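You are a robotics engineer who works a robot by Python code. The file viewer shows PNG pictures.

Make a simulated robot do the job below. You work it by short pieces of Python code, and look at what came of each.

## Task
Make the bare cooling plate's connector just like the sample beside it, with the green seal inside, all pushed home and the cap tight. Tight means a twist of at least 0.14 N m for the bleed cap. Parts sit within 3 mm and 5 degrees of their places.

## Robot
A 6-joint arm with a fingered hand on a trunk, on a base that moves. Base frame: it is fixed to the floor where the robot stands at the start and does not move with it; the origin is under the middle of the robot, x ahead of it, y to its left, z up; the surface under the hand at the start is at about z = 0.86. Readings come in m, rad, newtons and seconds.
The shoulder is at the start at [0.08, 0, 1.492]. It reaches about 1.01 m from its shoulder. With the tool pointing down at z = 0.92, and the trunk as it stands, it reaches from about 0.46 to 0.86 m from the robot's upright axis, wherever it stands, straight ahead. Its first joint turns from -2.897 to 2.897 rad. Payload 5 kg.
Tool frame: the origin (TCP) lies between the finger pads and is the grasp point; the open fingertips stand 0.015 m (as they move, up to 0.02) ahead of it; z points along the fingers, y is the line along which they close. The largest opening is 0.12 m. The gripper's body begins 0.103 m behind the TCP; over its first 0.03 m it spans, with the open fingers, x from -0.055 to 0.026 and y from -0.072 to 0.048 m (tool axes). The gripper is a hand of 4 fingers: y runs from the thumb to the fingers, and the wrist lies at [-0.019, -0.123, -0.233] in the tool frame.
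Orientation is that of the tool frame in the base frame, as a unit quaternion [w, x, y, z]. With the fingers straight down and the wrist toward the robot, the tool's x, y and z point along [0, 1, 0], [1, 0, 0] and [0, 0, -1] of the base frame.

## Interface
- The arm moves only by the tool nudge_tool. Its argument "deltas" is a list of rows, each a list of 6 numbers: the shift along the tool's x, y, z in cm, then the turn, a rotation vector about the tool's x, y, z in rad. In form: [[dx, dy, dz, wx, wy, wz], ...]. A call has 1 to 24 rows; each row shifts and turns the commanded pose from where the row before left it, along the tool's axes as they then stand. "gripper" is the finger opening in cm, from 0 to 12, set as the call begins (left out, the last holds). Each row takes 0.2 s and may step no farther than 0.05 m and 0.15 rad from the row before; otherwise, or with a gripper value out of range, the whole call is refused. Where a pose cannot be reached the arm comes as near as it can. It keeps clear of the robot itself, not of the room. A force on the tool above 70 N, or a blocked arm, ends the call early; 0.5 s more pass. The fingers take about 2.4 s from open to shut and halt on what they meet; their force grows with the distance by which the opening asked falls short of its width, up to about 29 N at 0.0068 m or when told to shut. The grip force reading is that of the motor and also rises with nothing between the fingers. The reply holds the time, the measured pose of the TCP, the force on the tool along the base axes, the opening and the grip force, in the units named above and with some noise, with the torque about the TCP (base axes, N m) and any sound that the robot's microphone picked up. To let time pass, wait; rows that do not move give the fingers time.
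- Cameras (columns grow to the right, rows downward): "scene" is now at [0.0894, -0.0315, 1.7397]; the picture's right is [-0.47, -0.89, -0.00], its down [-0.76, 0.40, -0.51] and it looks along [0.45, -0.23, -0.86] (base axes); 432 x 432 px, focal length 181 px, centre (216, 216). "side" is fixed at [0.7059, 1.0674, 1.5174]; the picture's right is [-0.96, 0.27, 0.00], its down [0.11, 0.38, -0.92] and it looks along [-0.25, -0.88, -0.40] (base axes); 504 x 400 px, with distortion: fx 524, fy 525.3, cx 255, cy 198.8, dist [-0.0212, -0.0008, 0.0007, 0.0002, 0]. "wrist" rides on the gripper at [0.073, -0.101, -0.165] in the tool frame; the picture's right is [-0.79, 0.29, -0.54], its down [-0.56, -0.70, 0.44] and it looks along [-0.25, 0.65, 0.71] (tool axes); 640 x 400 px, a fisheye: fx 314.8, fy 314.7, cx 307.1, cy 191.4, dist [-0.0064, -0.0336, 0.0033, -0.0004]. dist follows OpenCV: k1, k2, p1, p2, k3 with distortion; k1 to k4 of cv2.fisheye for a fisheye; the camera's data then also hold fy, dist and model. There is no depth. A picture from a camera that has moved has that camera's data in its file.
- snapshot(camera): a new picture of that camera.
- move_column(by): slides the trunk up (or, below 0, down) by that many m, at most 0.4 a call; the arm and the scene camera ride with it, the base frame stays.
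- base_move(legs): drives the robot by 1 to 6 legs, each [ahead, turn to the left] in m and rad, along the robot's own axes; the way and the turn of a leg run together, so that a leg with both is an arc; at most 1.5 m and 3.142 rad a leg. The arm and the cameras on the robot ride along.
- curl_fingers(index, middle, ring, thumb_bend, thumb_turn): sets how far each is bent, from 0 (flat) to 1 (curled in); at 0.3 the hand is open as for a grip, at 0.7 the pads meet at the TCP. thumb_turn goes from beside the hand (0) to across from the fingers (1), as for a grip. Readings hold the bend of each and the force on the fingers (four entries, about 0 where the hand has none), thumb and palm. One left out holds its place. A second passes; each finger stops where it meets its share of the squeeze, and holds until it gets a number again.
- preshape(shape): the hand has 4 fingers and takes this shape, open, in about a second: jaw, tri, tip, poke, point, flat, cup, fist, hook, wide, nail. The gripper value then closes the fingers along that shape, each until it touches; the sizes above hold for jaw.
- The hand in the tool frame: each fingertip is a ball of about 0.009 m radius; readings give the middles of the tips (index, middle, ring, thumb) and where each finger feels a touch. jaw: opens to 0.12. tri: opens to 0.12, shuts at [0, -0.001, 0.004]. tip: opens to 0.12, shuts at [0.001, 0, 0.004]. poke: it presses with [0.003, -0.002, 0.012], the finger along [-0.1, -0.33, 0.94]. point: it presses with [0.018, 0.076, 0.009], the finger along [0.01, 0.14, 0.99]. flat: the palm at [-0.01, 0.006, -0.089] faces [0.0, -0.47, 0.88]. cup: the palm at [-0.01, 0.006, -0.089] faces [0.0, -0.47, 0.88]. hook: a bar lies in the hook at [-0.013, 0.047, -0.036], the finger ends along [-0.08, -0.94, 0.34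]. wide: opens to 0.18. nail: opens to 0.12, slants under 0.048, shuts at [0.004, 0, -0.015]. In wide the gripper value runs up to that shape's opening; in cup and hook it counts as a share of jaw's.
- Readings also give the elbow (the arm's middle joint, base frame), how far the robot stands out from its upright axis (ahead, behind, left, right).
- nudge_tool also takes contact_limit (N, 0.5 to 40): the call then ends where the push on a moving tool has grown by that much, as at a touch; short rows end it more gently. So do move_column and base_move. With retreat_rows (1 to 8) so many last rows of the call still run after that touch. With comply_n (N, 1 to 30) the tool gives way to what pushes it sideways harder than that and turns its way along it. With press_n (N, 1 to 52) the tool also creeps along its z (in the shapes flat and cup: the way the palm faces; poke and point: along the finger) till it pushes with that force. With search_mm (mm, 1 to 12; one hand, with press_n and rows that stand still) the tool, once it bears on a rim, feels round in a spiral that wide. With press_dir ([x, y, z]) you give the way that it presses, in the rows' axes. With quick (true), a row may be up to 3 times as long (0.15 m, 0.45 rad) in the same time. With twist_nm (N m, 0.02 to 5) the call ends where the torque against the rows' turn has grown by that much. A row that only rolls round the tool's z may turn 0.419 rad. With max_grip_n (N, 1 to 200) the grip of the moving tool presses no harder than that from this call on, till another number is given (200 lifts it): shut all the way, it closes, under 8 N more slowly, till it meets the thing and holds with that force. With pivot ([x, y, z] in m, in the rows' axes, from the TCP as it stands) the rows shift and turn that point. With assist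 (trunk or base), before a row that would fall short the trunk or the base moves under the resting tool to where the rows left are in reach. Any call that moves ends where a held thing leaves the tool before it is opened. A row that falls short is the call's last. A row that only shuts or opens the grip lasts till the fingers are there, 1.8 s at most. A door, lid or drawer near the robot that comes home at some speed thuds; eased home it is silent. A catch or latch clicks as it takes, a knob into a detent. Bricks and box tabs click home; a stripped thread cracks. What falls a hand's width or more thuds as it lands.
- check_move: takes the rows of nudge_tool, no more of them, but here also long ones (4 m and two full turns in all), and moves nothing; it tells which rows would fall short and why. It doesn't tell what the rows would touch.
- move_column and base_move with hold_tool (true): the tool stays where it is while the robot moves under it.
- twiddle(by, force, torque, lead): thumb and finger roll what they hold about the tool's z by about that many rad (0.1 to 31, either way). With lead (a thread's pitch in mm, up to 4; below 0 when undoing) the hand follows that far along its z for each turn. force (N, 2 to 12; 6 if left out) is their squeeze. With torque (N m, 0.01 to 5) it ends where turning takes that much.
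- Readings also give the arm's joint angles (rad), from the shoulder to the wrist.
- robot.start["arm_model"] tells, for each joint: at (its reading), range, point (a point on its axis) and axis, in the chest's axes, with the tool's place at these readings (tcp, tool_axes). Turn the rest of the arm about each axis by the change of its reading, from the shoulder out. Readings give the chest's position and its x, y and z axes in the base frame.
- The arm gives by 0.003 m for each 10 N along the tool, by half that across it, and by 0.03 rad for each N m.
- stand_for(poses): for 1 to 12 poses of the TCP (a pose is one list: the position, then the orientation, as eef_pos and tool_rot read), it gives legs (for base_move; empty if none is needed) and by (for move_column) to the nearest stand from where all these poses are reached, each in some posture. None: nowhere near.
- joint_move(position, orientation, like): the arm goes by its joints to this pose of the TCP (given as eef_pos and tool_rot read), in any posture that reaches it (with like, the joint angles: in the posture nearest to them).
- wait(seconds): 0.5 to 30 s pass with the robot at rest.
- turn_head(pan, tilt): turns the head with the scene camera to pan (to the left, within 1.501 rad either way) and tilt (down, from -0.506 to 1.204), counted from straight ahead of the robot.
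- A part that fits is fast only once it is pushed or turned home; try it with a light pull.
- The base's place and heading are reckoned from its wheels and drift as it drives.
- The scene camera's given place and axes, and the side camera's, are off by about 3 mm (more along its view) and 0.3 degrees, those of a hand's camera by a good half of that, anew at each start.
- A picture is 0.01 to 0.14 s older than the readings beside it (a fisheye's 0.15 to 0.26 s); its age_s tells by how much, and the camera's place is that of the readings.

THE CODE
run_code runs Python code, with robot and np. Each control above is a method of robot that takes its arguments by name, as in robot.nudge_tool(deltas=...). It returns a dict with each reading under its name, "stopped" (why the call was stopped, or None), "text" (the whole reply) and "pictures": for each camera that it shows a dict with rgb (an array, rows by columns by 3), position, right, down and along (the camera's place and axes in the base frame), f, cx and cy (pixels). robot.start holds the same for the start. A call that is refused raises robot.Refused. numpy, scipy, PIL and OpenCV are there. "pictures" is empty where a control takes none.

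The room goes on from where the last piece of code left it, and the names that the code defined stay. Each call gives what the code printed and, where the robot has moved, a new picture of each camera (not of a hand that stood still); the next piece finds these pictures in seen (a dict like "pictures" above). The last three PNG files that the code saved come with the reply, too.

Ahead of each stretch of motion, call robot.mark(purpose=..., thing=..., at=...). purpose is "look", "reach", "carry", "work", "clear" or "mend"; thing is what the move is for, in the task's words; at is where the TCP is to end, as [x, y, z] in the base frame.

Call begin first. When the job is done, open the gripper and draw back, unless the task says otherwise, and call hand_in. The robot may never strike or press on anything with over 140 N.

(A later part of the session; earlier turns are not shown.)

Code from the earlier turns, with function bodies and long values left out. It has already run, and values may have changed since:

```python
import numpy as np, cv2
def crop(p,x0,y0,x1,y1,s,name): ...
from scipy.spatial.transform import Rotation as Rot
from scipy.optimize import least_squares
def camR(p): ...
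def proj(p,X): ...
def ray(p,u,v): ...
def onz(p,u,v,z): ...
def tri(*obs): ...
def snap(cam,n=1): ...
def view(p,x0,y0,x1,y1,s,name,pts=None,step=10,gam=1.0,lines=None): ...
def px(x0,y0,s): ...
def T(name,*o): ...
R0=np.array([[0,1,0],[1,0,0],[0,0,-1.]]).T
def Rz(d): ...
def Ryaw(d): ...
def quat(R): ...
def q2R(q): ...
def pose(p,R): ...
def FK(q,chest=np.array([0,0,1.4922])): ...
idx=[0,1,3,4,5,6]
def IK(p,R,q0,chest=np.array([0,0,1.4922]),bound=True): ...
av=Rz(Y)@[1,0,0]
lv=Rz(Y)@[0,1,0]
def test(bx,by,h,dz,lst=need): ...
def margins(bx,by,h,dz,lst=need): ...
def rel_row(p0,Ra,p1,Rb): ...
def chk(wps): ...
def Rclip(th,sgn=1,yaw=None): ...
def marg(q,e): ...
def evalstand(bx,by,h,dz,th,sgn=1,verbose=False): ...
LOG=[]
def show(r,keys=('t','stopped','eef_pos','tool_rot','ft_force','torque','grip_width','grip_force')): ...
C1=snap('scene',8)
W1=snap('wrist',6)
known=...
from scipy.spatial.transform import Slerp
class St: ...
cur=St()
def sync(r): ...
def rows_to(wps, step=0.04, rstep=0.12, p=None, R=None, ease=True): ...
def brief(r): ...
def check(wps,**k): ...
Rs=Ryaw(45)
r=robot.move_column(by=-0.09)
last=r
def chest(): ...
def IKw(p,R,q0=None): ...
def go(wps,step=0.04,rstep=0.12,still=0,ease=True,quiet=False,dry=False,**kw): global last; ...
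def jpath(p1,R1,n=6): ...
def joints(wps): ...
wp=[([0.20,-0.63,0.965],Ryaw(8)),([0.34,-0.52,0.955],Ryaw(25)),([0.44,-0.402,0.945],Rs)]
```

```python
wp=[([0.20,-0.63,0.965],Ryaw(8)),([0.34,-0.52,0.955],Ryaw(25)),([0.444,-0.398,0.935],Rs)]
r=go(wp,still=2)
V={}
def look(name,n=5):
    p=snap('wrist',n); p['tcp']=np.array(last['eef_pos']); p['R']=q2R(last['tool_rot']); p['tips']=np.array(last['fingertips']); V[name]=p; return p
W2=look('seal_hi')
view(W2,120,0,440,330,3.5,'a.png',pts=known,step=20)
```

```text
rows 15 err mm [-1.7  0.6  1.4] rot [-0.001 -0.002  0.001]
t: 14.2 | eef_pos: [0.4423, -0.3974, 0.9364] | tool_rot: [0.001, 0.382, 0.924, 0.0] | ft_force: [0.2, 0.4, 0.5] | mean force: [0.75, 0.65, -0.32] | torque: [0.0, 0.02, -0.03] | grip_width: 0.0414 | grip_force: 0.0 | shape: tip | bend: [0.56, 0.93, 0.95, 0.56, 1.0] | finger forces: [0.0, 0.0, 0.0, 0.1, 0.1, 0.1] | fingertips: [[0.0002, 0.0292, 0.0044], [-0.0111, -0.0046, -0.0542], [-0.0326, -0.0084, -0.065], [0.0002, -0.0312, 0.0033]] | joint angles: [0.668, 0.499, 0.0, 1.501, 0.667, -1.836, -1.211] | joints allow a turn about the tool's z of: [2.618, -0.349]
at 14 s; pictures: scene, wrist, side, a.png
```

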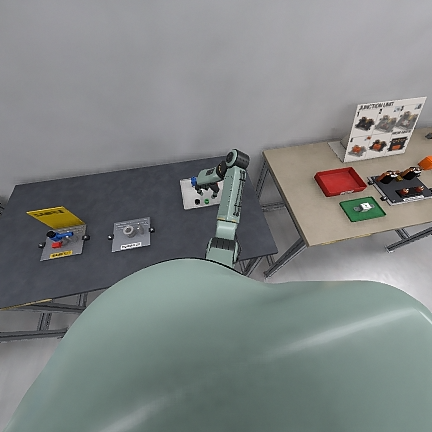

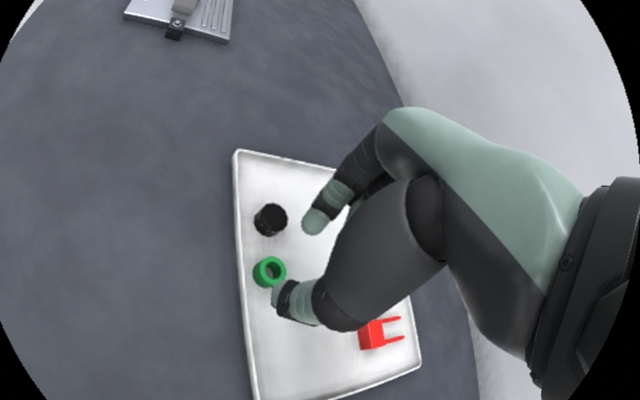

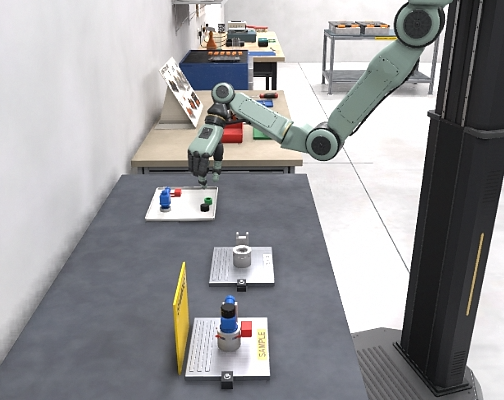

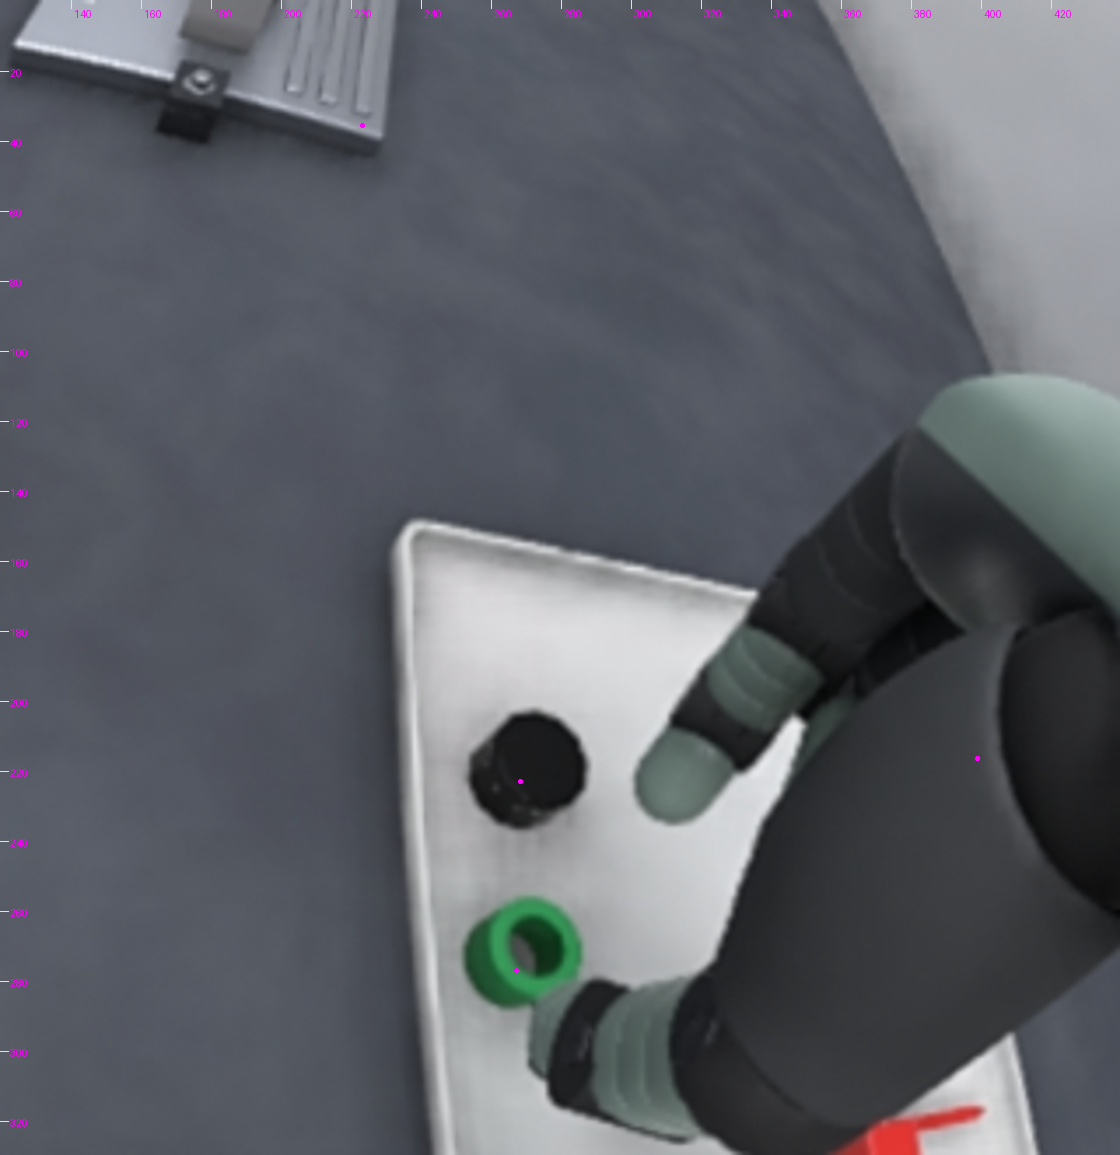

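```python
from scipy.spatial import ConvexHull
from scipy import ndimage as ndi
def circ(c,r,z=None,n=48,R=np.eye(3)):
    t=np.linspace(0,2*np.pi,n+1); c=np.array(c,float)
    if z is not None: c=np.array([c[0],c[1],z])
    return c+(np.c_[r*np.cos(t),r*np.sin(t),0*t])@R.T
def sdist(poly,pts):
    h=ConvexHull(poly); E=h.equations
    return (pts@E[:,:2].T+E[:,2]).max(1)
def contour(score,box,lev,up=8,outer=True):
    x0,y0,x1,y1=box
    s=cv2.resize(score[y0:y1,x0:x1].astype(np.float32),None,fx=up,fy=up,interpolation=cv2.INTER_CUBIC)
    cs,_=cv2.findContours((s>lev).astype(np.uint8),cv2.RETR_EXTERNAL,cv2.CHAIN_APPROX_NONE)
    c=max(cs,key=cv2.contourArea)[:,0,:].astype(float)
    return ((c+.5)/up-.5+[x0,y0])[::up//2]
def rgbf(p): return p['rgb'].astype(float)
def tipsw(p): return p['tcp']+p['tips']@p['R'].T
def sphere_outline(p,c,r):
    d=c-p['position']; d/=np.linalg.norm(d); u=np.cross(d,[0,0,1.]); u/=np.linalg.norm(u); return circ(c,r,R=np.array([u,np.cross(d,u),d]).T)
print(W2['position'],W2['R'].T@(W2['position']-W2['tcp']),camR(W2)@W2['R'])
tw=tipsw(W2)
view(W2,235,190,345,320,9,'a.png',lines=[sphere_outline(W2,tw[0],0.009),sphere_outline(W2,tw[3],0.009)])
view(W2,345,300,425,365,12,'b.png')
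print(W2['rgb'][270,250:292:2]); print(W2['rgb'][220,250:292:2])
```

```text
[ 0.3196 -0.4185  1.101 ] [ 0.0717 -0.1015 -0.1648] [[-0.789   0.2881 -0.5427]
 [-0.56   -0.7005  0.4422]
 [-0.2528  0.6528  0.7141]]
[[156 158 158]
 [ 99 115 105]
 [ 35  73  47]
 [ 34  81  49]
 [ 30  85  48]
 [ 46 128  75]
 [ 56 153  89]
 [ 58 132  83]
 [ 62  83  68]
 [ 75  76  77]
 [ 63  71  66]
 [ 22  45  28]
 [ 14  45  23]
 [ 15  47  25]
 [ 14  49  25]
 [ 17  76  37]
 [ 46 137  78]
 [ 50 135  79]
 [114 150 127]
 [157 160 161]
 [162 164 166]]
[[164 163 165]
 [150 150 152]
 [ 72  72  73]
 [ 32  32  32]
 [ 30  30  31]
 [ 29  28  29]
 [ 30  30  32]
 [ 33  34  36]
 [ 26  27  28]
 [ 27  27  29]
 [ 27  27  28]
 [ 27  27  28]
 [ 27  27  28]
 [ 25  26  28]
 [ 26  27  28]
 [ 26  26  27]
 [ 26  26  27]
 [ 24  24  25]
 [ 40  40  41]
 [161 162 164]
 [195 196 198]]
at 14 s; pictures: a.png, b.png
```

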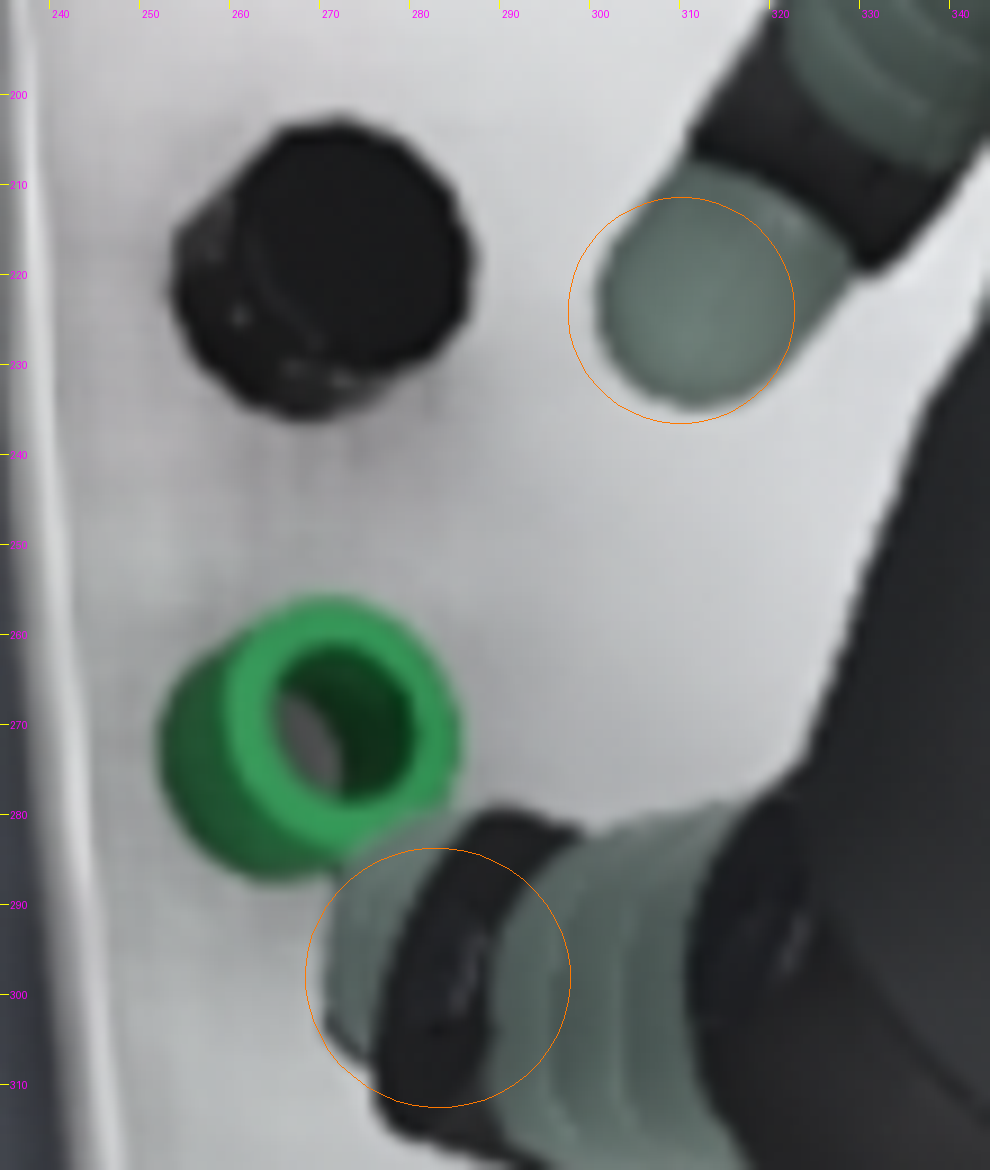

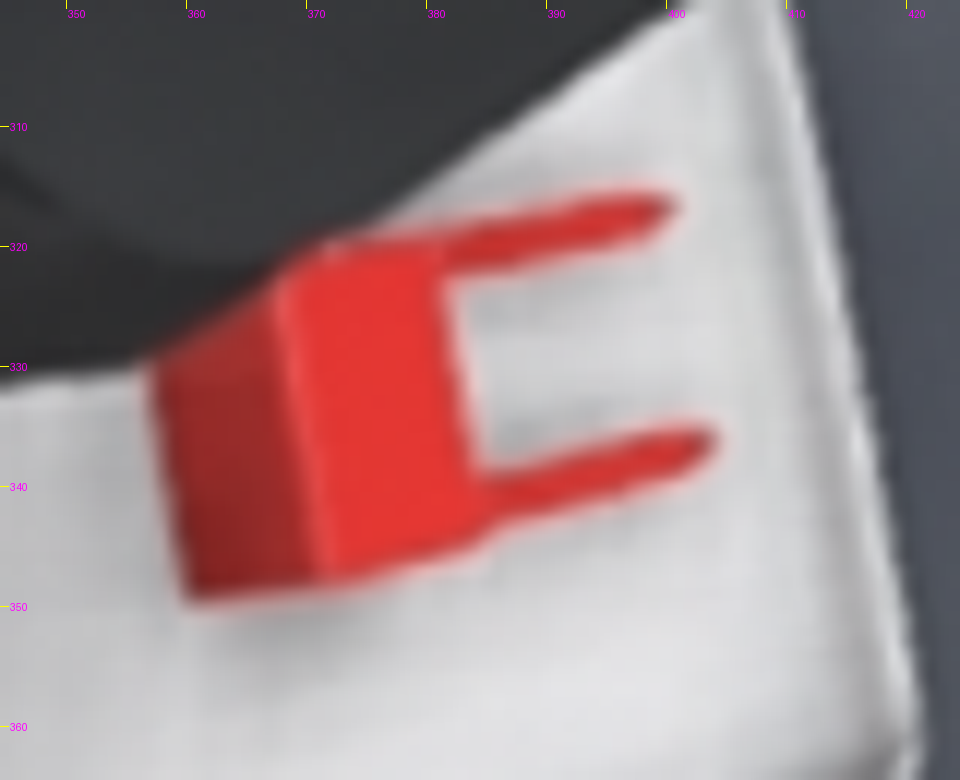

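```python
r=robot.snapshot(camera='wrist'); print(r.keys(), r.get('text'))
def lum(p): return rgbf(p).mean(2)
def lin(p): return (rgbf(p)/255.)**2.2
def fitcyl(obs,x0,fix={}):
    names=['x','y','z0','z1','r']
    def f(x):
        out=[]
        for p,c in obs:
            P=proj(p,np.r_[circ(x[:2],x[4],x[2]),circ(x[:2],x[4],x[3])]); out.append(sdist(P,c))
        out.append([(x[names.index(k)]-v)*1e5 for k,v in fix.items()])
        return np.concatenate(out)
    s=least_squares(f,x0,loss='soft_l1',f_scale=0.3,x_scale=1e-3,diff_step=1e-5)
    return s.x,np.median(abs(s.fun))
cs2=contour(-rgbf(W2)[...,0],(248,250,290,292),-105); cs2=cs2[(cs2[:,1]<277)|(cs2[:,0]<268)&(cs2[:,1]<290)]
cs1=contour(-rgbf(W1)[...,0],(173,18,194,38),-135)
cc2=contour(-lum(W2),(248,197,292,242),-110); cc1=contour(-lum(W1),(164,5,184,21),-125)
xs,e=fitcyl([(W2,cs2),(W1,cs1)],[0.447,-0.395,0.865,0.881,0.011]); print('seal',xs,e)
xc,e=fitcyl([(W2,cc2),(W1,cc1)],[0.465,-0.352,0.865,0.881,0.012]); print('cap',xc,e)
for z0 in (0.862,0.864,0.866):
    print(fitcyl([(W2,cs2)],xs,{'z0':z0}),fitcyl([(W2,cc2)],xc,{'z0':z0}))
view(W2,225,190,345,320,9,'a.png',lines=[circ(x[:2],x[4],x[k]) for x in (xs,xc) for k in (2,3)])
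for uv in [(234.5,220),(237.5,280),(241,320)]: print([ (av@onz(W2,*uv,z)) for z in (0.868,0.872)])
print(av[:2]@xs[:2],lv[:2]@xs[:2],av[:2]@xc[:2],lv[:2]@xc[:2])
```

```text
dict_keys(['stopped', 'text', 'taken', 'pictures']) taken
seal [ 0.4521 -0.3951  0.8647  0.8798  0.0121] 0.1042109197320471
cap [ 0.4709 -0.3507  0.8654  0.8807  0.0132] 0.17756699728158765
(array([ 0.4535, -0.3948,  0.862 ,  0.8775,  0.0122]), np.float64(0.07651374759461049)) (array([ 0.473 , -0.3497,  0.862 ,  0.8777,  0.0134]), np.float64(0.13140261757217786))
(array([ 0.4524, -0.395 ,  0.864 ,  0.8794,  0.0121]), np.float64(0.07651341438508297)) (array([ 0.4717, -0.3503,  0.864 ,  0.8796,  0.0133]), np.float64(0.1314028464341277))
(array([ 0.4512, -0.3952,  0.866 ,  0.8813,  0.012 ]), np.float64(0.07651375477290401)) (array([ 0.4704, -0.3509,  0.866 ,  0.8814,  0.0132]), np.float64(0.1314427142138257))
[np.float64(0.5146949191772333), np.float64(0.5130565536353314)]
[np.float64(0.513916658354387), np.float64(0.5122916535133066)]
[np.float64(0.5137827769955627), np.float64(0.5121600705469085)]
0.5407548447481938 -0.260867493506231 0.5470932299134807 -0.21307500004578883
at 14 s; pictures: a.png
```

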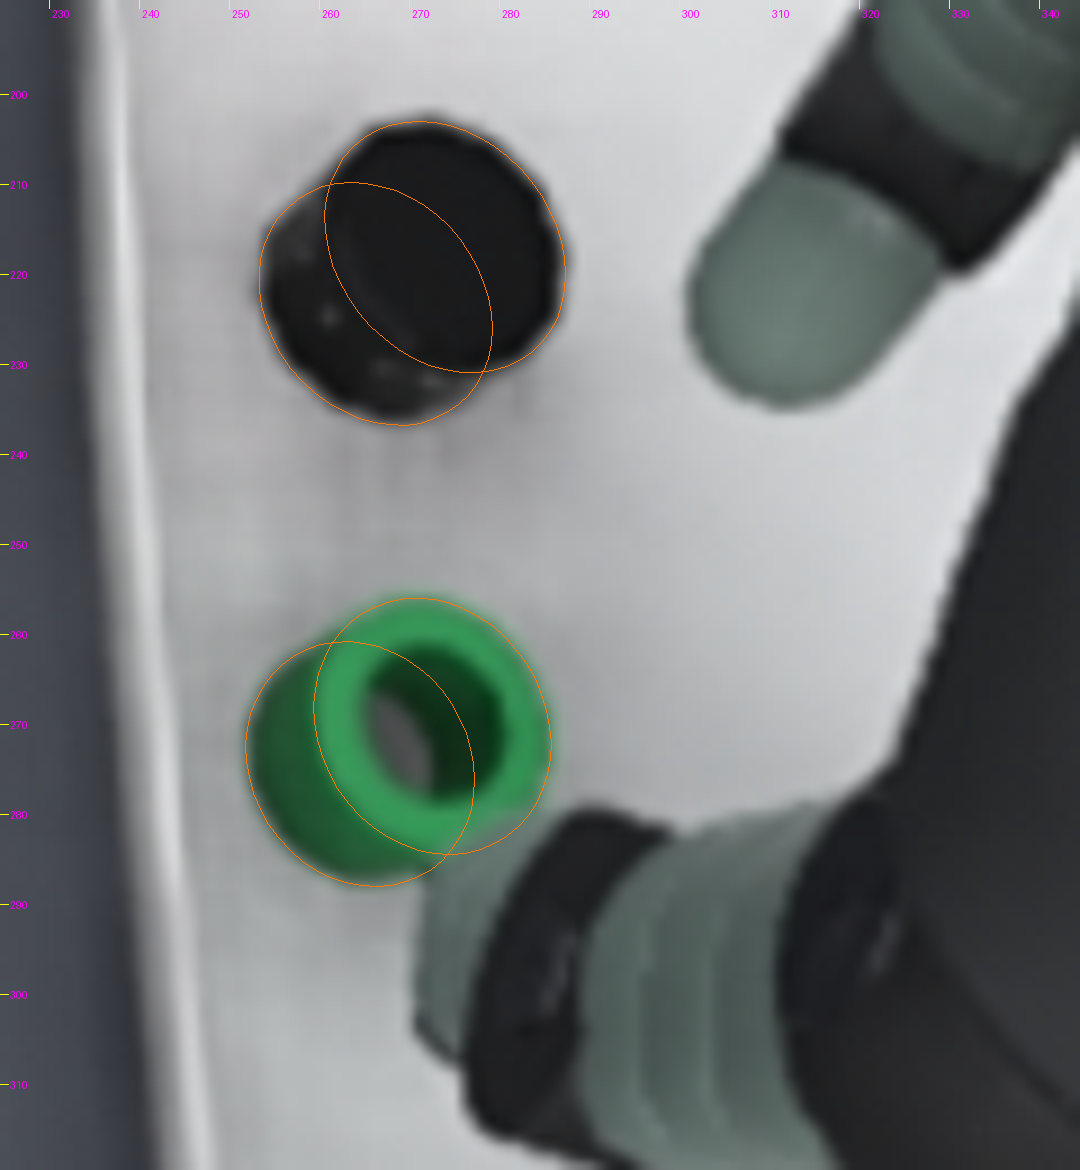

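```python
Rs=Ryaw(40)
g=np.array([0.4521,-0.3951,0.8800])+0.001*Rs[:,1]
robot.mark(purpose='reach',thing='green seal',at=g.tolist())
r=go([(g+[0,0,0.022],Rs)],step=0.015,gripper=3.4)
r=go([(g,Rs)],step=0.005,contact_limit=4,still=2)
W3=look('seal_lo')
tw=tipsw(W3); print(tw)
view(W3,245,180,365,320,8,'a.png',lines=[circ(x[:2],x[4],x[k]) for x in (xs,xc) for k in (2,3)]+[sphere_outline(W3,tw[0],0.009),sphere_outline(W3,tw[3],0.009)])
S=snap('side',4); view(S,170,160,240,225,14,'b.png')
```

```text
rows 4 err mm [-1.6  1.6  1. ] rot [-0.003 -0.005  0.004]
t: 15.5 | eef_pos: [0.4513, -0.3929, 0.903] | tool_rot: [0.003, 0.421, 0.907, 0.0] | ft_force: [-0.9, 0.4, 0.1] | torque: [-0.02, 0.01, 0.04] | grip_width: 0.0295 | grip_force: 0.1 | shape: tip | bend: [0.58, 0.93, 0.95, 0.6, 1.0] | finger forces: [0.0, 0.1, 0.0, 0.0, 0.1, 0.1] | fingertips: [[0.0013, 0.0248, 0.0054], [-0.0111, -0.0046, -0.0542], [-0.0326, -0.0084, -0.065], [-0.0005, -0.0274, 0.0027]] | joint angles: [0.653, 0.461, 0.0, 1.463, 0.637, -1.717, -1.183] | joints allow a turn about the tool's z of: [2.793, -0.698]
rows 8 err mm [-2.1  1.5 -0.6] rot [ 0.    -0.004  0.008]
t: 17.6 | eef_pos: [0.4508, -0.393, 0.8794] | tool_rot: [0.002, 0.419, 0.908, 0.001] | ft_force: [1.4, -0.7, 1.5] | mean force: [0.77, -0.1, 0.39] | torque: [-0.01, 0.0, 0.05] | grip_width: 0.0322 | grip_force: 0.0 | shape: tip | bend: [0.58, 0.93, 0.95, 0.58, 1.0] | finger forces: [0.0, 0.1, 0.0, 0.1, 1.1, 0.0] | fingertips: [[0.0013, 0.0248, 0.0054], [-0.0111, -0.0046, -0.0542], [-0.0326, -0.0084, -0.065], [0.0001, -0.0269, 0.0027]] | touch: [-, -, -, [0.0067, -0.035, 0.0073]] | joint angles: [0.653, 0.447, 0.0, 1.419, 0.632, -1.67, -1.22] | joints allow a turn about the tool's z of: [2.793, -1.745]
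[[ 0.4689 -0.3759  0.8741]
 [ 0.4543 -0.4044  0.9336]
 [ 0.4653 -0.4233  0.9445]
 [ 0.4303 -0.4104  0.8766]]
at 18 s; pictures: scene, wrist, side, a.png, b.png
```

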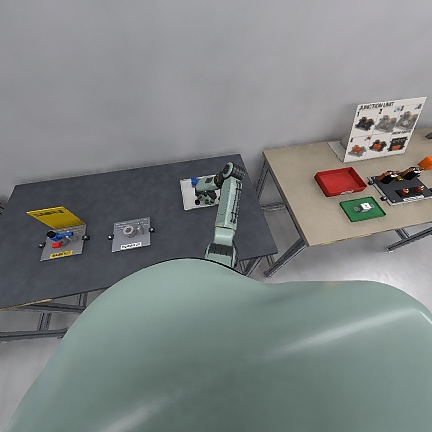

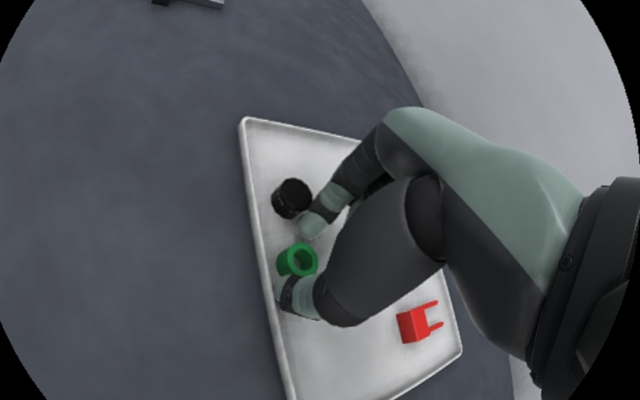

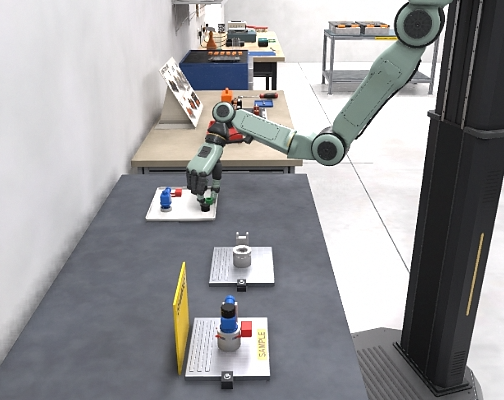

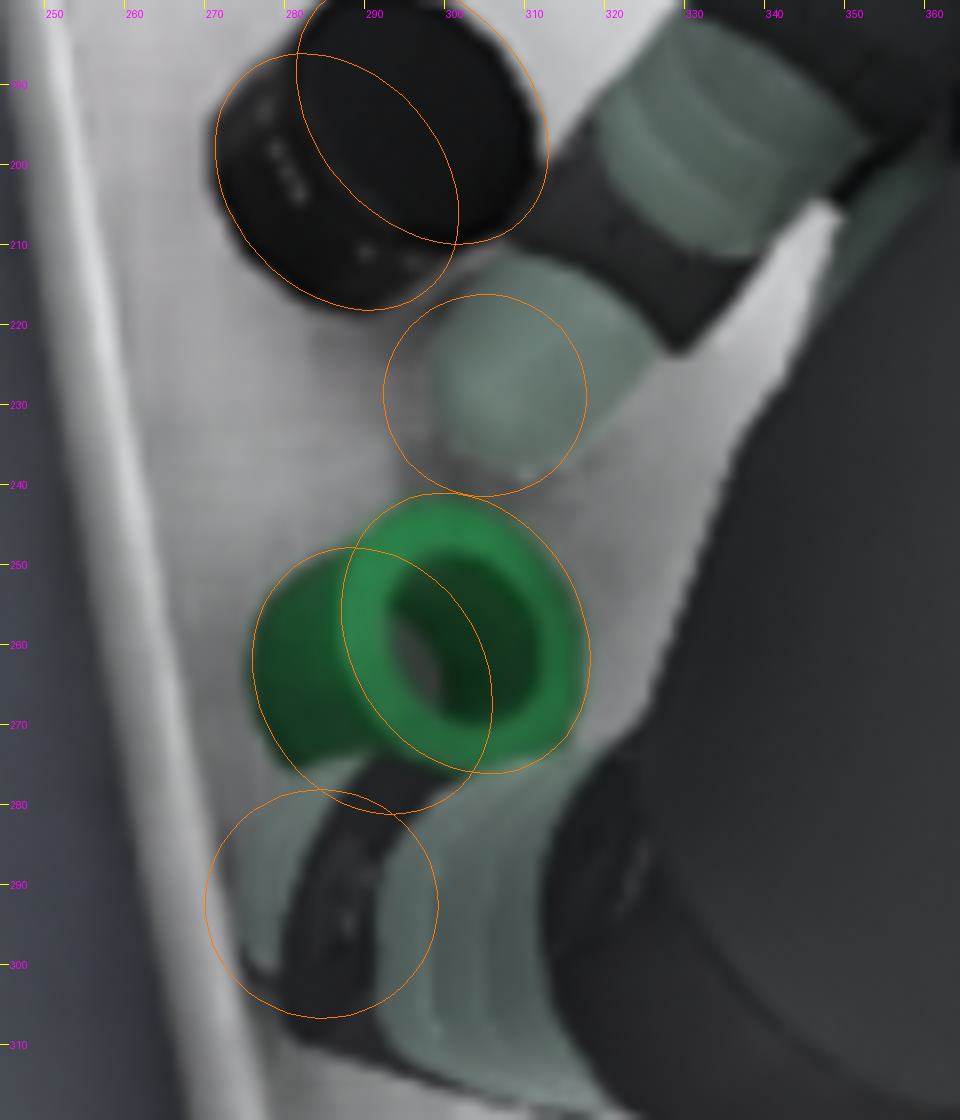

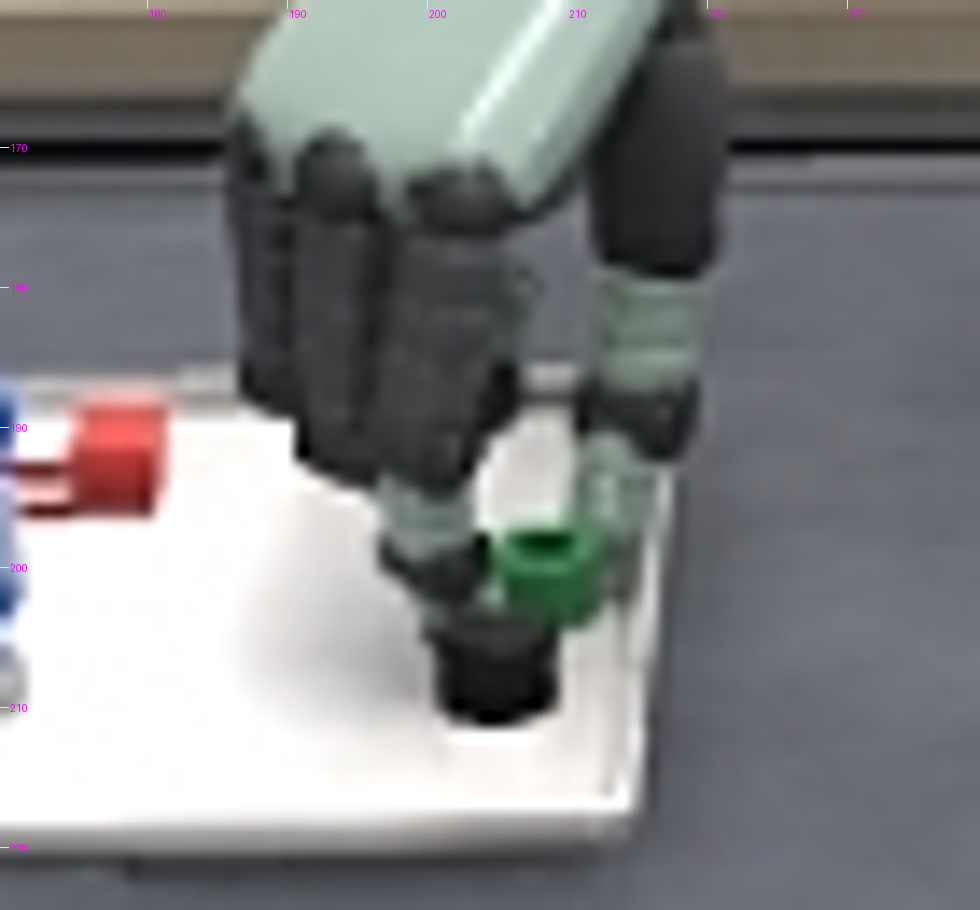

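```python
print(W3['R'].T@(W3['position']-W3['tcp']),[robot.snapshot(camera='wrist')['pictures']['wrist']['position'] for i in range(3)])
r=go([(cur.p+[0.0015,-0.0014,0.0013],Rs)],gripper=0,max_grip_n=8,still=5)
W4=look('seal_grip')
view(W4,245,180,365,320,8,'a.png',lines=[circ(x[:2],x[4],x[k]) for x in (xs,xc) for k in (2,3)])
```

```text
[ 0.072  -0.101  -0.1659] [array([ 0.3265, -0.4038,  1.0447]), array([ 0.3265, -0.4038,  1.0447]), array([ 0.3265, -0.4038,  1.0447])]
rows 6 err mm [-2.7  2.1  1. ] rot [-0.002 -0.004  0.004]
t: 19.2 | eef_pos: [0.4517, -0.3938, 0.8823] | tool_rot: [0.002, 0.421, 0.907, 0.0] | ft_force: [0.2, 0.2, 0.5] | mean force: [0.23, 0.0, 0.19] | torque: [0.02, 0.0, 0.02] | grip_width: 0.0192 | grip_force: 4.0 | shape: tip | bend: [0.64, 0.97, 0.99, 0.61, 1.0] | finger forces: [6.1, 0.0, 0.0, 0.0, 6.1, 0.1] | fingertips: [[0.002, 0.0164, 0.0044], [-0.0102, -0.0039, -0.0633], [-0.0328, -0.0084, -0.0721], [0.0007, -0.022, 0.0027]] | touch: [[0.0033, 0.01, 0.005], -, -, [0.0017, -0.014, 0.0036]] | joint angles: [0.654, 0.45, 0.0, 1.417, 0.634, -1.674, -1.218] | joints allow a turn about the tool's z of: [2.793, -1.745]
at 19 s; pictures: scene, wrist, side, a.png
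```

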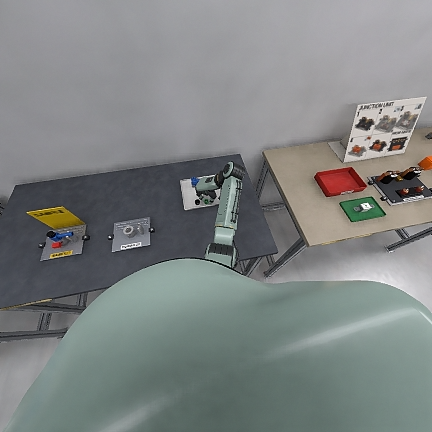

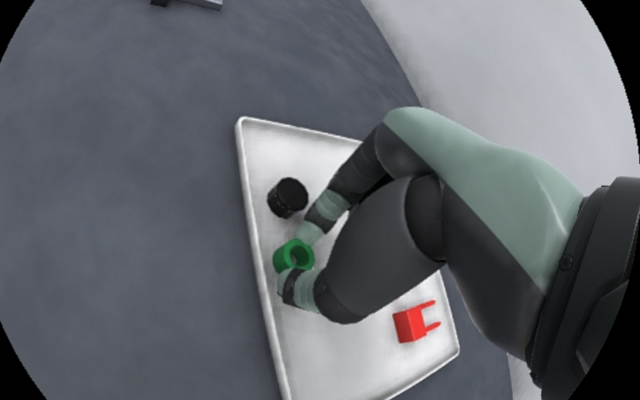

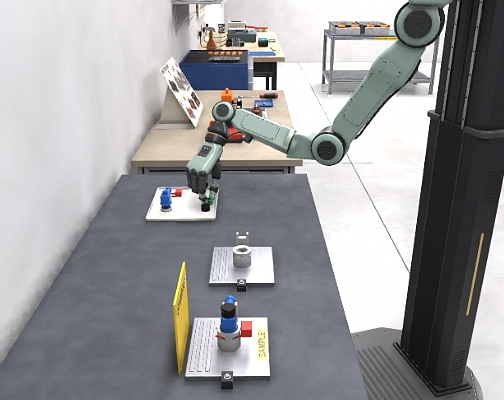

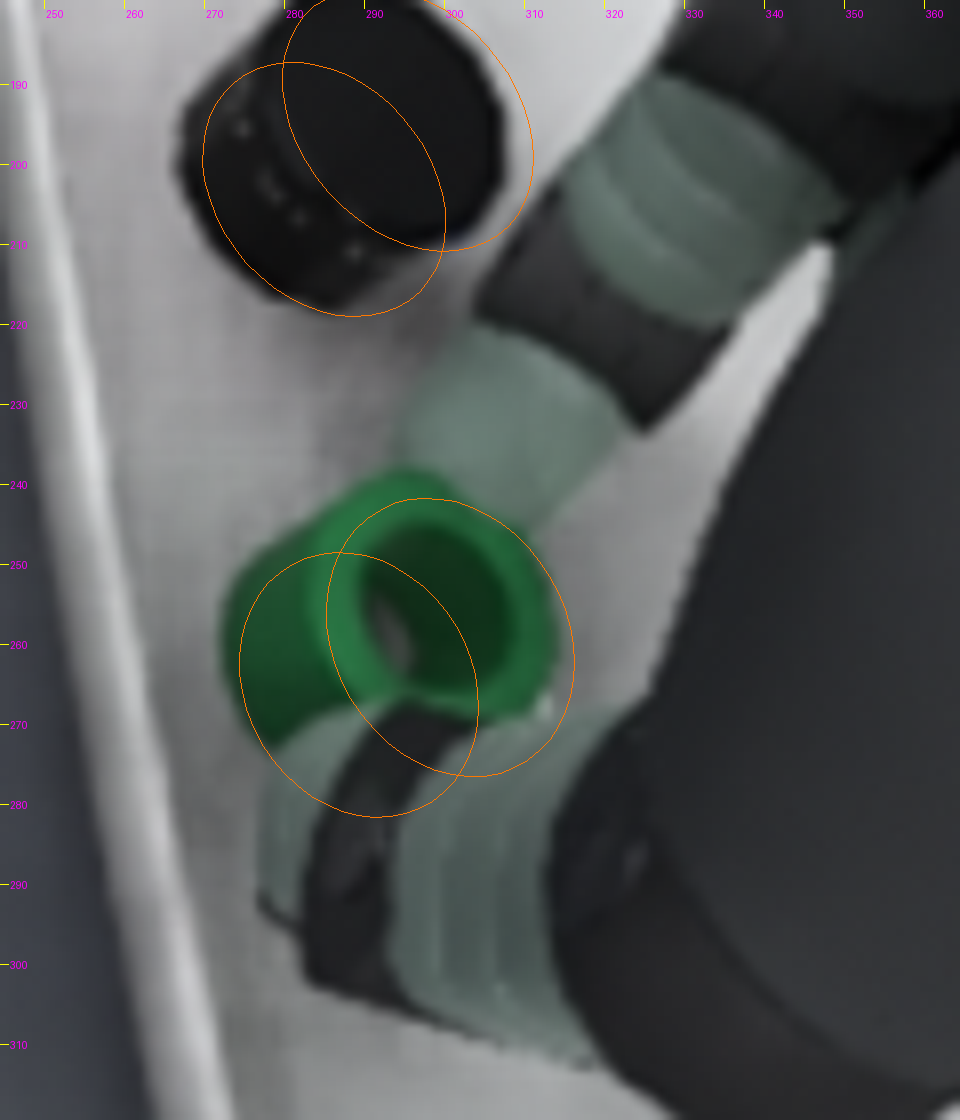

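```python
print(onz(W2,228.3,38.8,0.875))
port=np.array([0.445,0.002,0.913])
robot.mark(purpose='carry',thing='green seal',at=[0.445,0.002,0.928])
p=cur.p.copy()
r=go([(p+[0,0,0.03],Rs),(p+[-0.002,0.02,0.06],Rs),(p+[-0.008,0.10,0.082],Rs),(port-0.045*lv+[0,0,0.052],Rs)],step=0.03,still=2)
W5=look('port_short')
view(W5,180,130,340,320,6,'a.png')
```

```text
[ 0.4932 -0.1058  0.875 ]
rows 17 err mm [   2.6 -100.9   -2.6] rot [-0.002  0.001  0.004]
t: 22.1 | eef_pos: [0.4356, -0.1423, 0.9624] | tool_rot: [0.0, 0.421, 0.907, -0.001] | ft_force: [0.0, 0.1, -0.3] | torque: [0.05, -0.01, -0.02] | grip_width: 0.0096 | grip_force: 0.1 | shape: tip | bend: [0.68, 0.93, 0.95, 0.66, 1.0] | finger forces: [0.0, 0.0, 0.0, 0.1, 0.0, 0.0] | fingertips: [[0.0026, 0.0115, 0.0053], [-0.0121, -0.0038, -0.0557], [-0.0328, -0.0073, -0.0658], [0.0001, -0.0152, 0.0047]] | joint angles: [0.185, 0.253, 0.0, 1.984, 0.487, -1.766, -0.663] | joints allow a turn about the tool's z of: [1.745, -0.524] | stopped in row 13: the held thing left the tool; the commanded pose is now the measured one
at 22 s; pictures: scene, wrist, side, a.png
```

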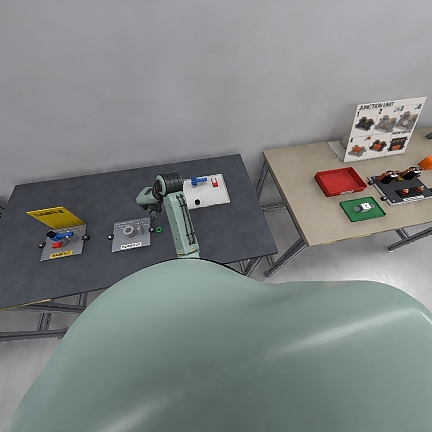

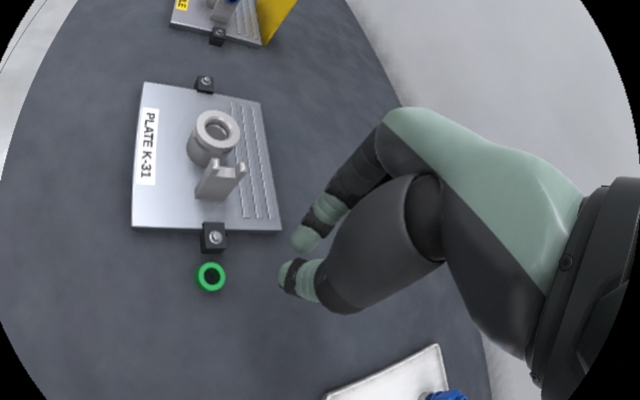

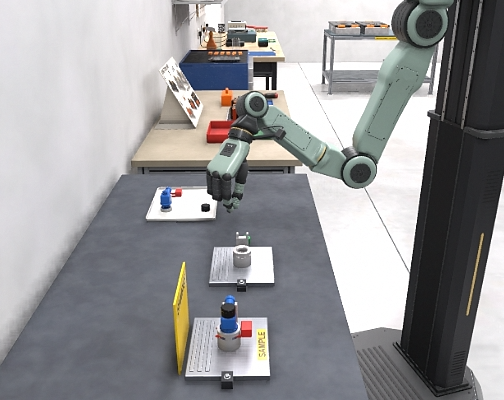

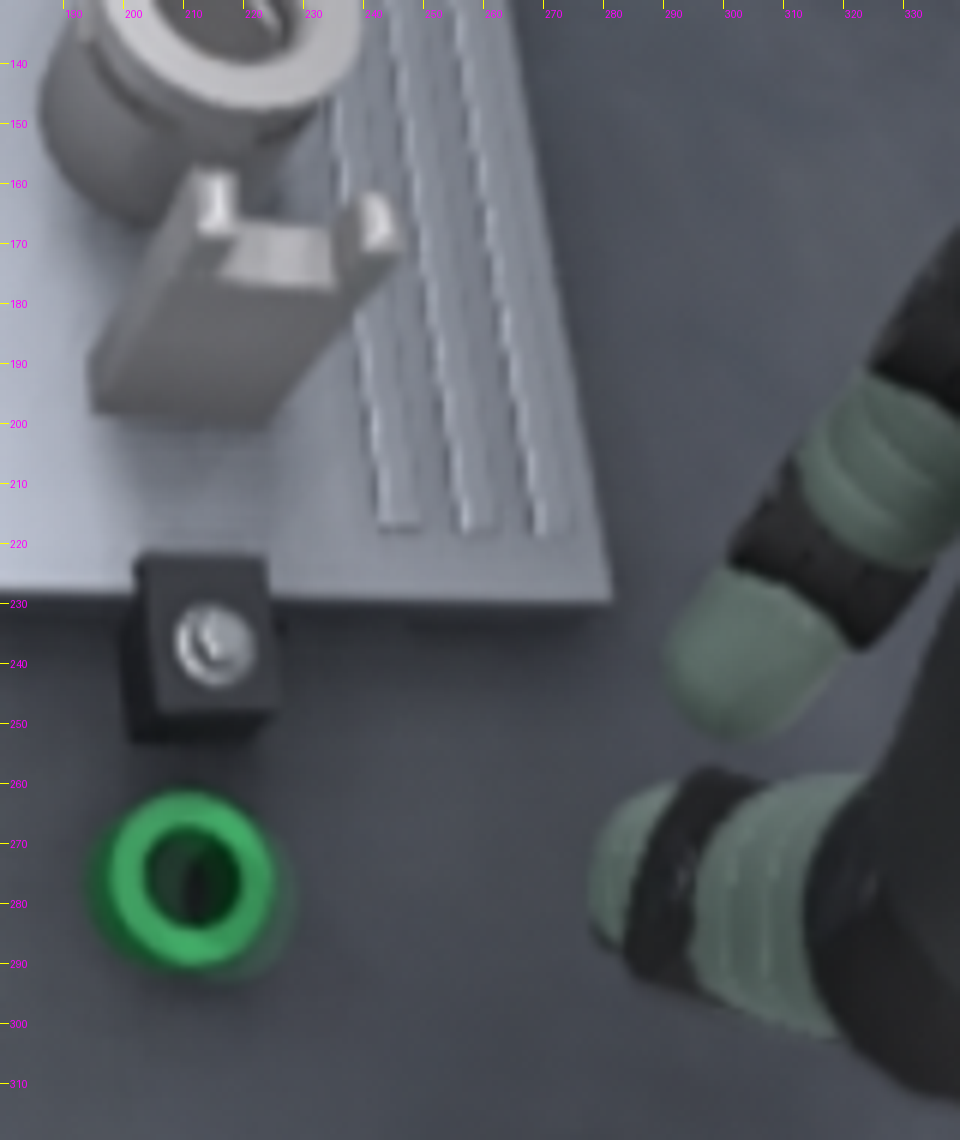

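```python
W5=look('port_short',8)
view(W5,180,215,260,305,11,'a.png',step=5)
view(W5,175,100,260,205,11,'b.png',step=5)
S=snap('side',6); view(S,220,220,270,275,16,'c.png',step=5)
print(W5['position'],W5['R'].T@(W5['position']-W5['tcp']))
```

```text
[ 0.312  -0.1491  1.1297] [ 0.0744 -0.0991 -0.1672]
at 22 s; pictures: a.png, b.png, c.png
```

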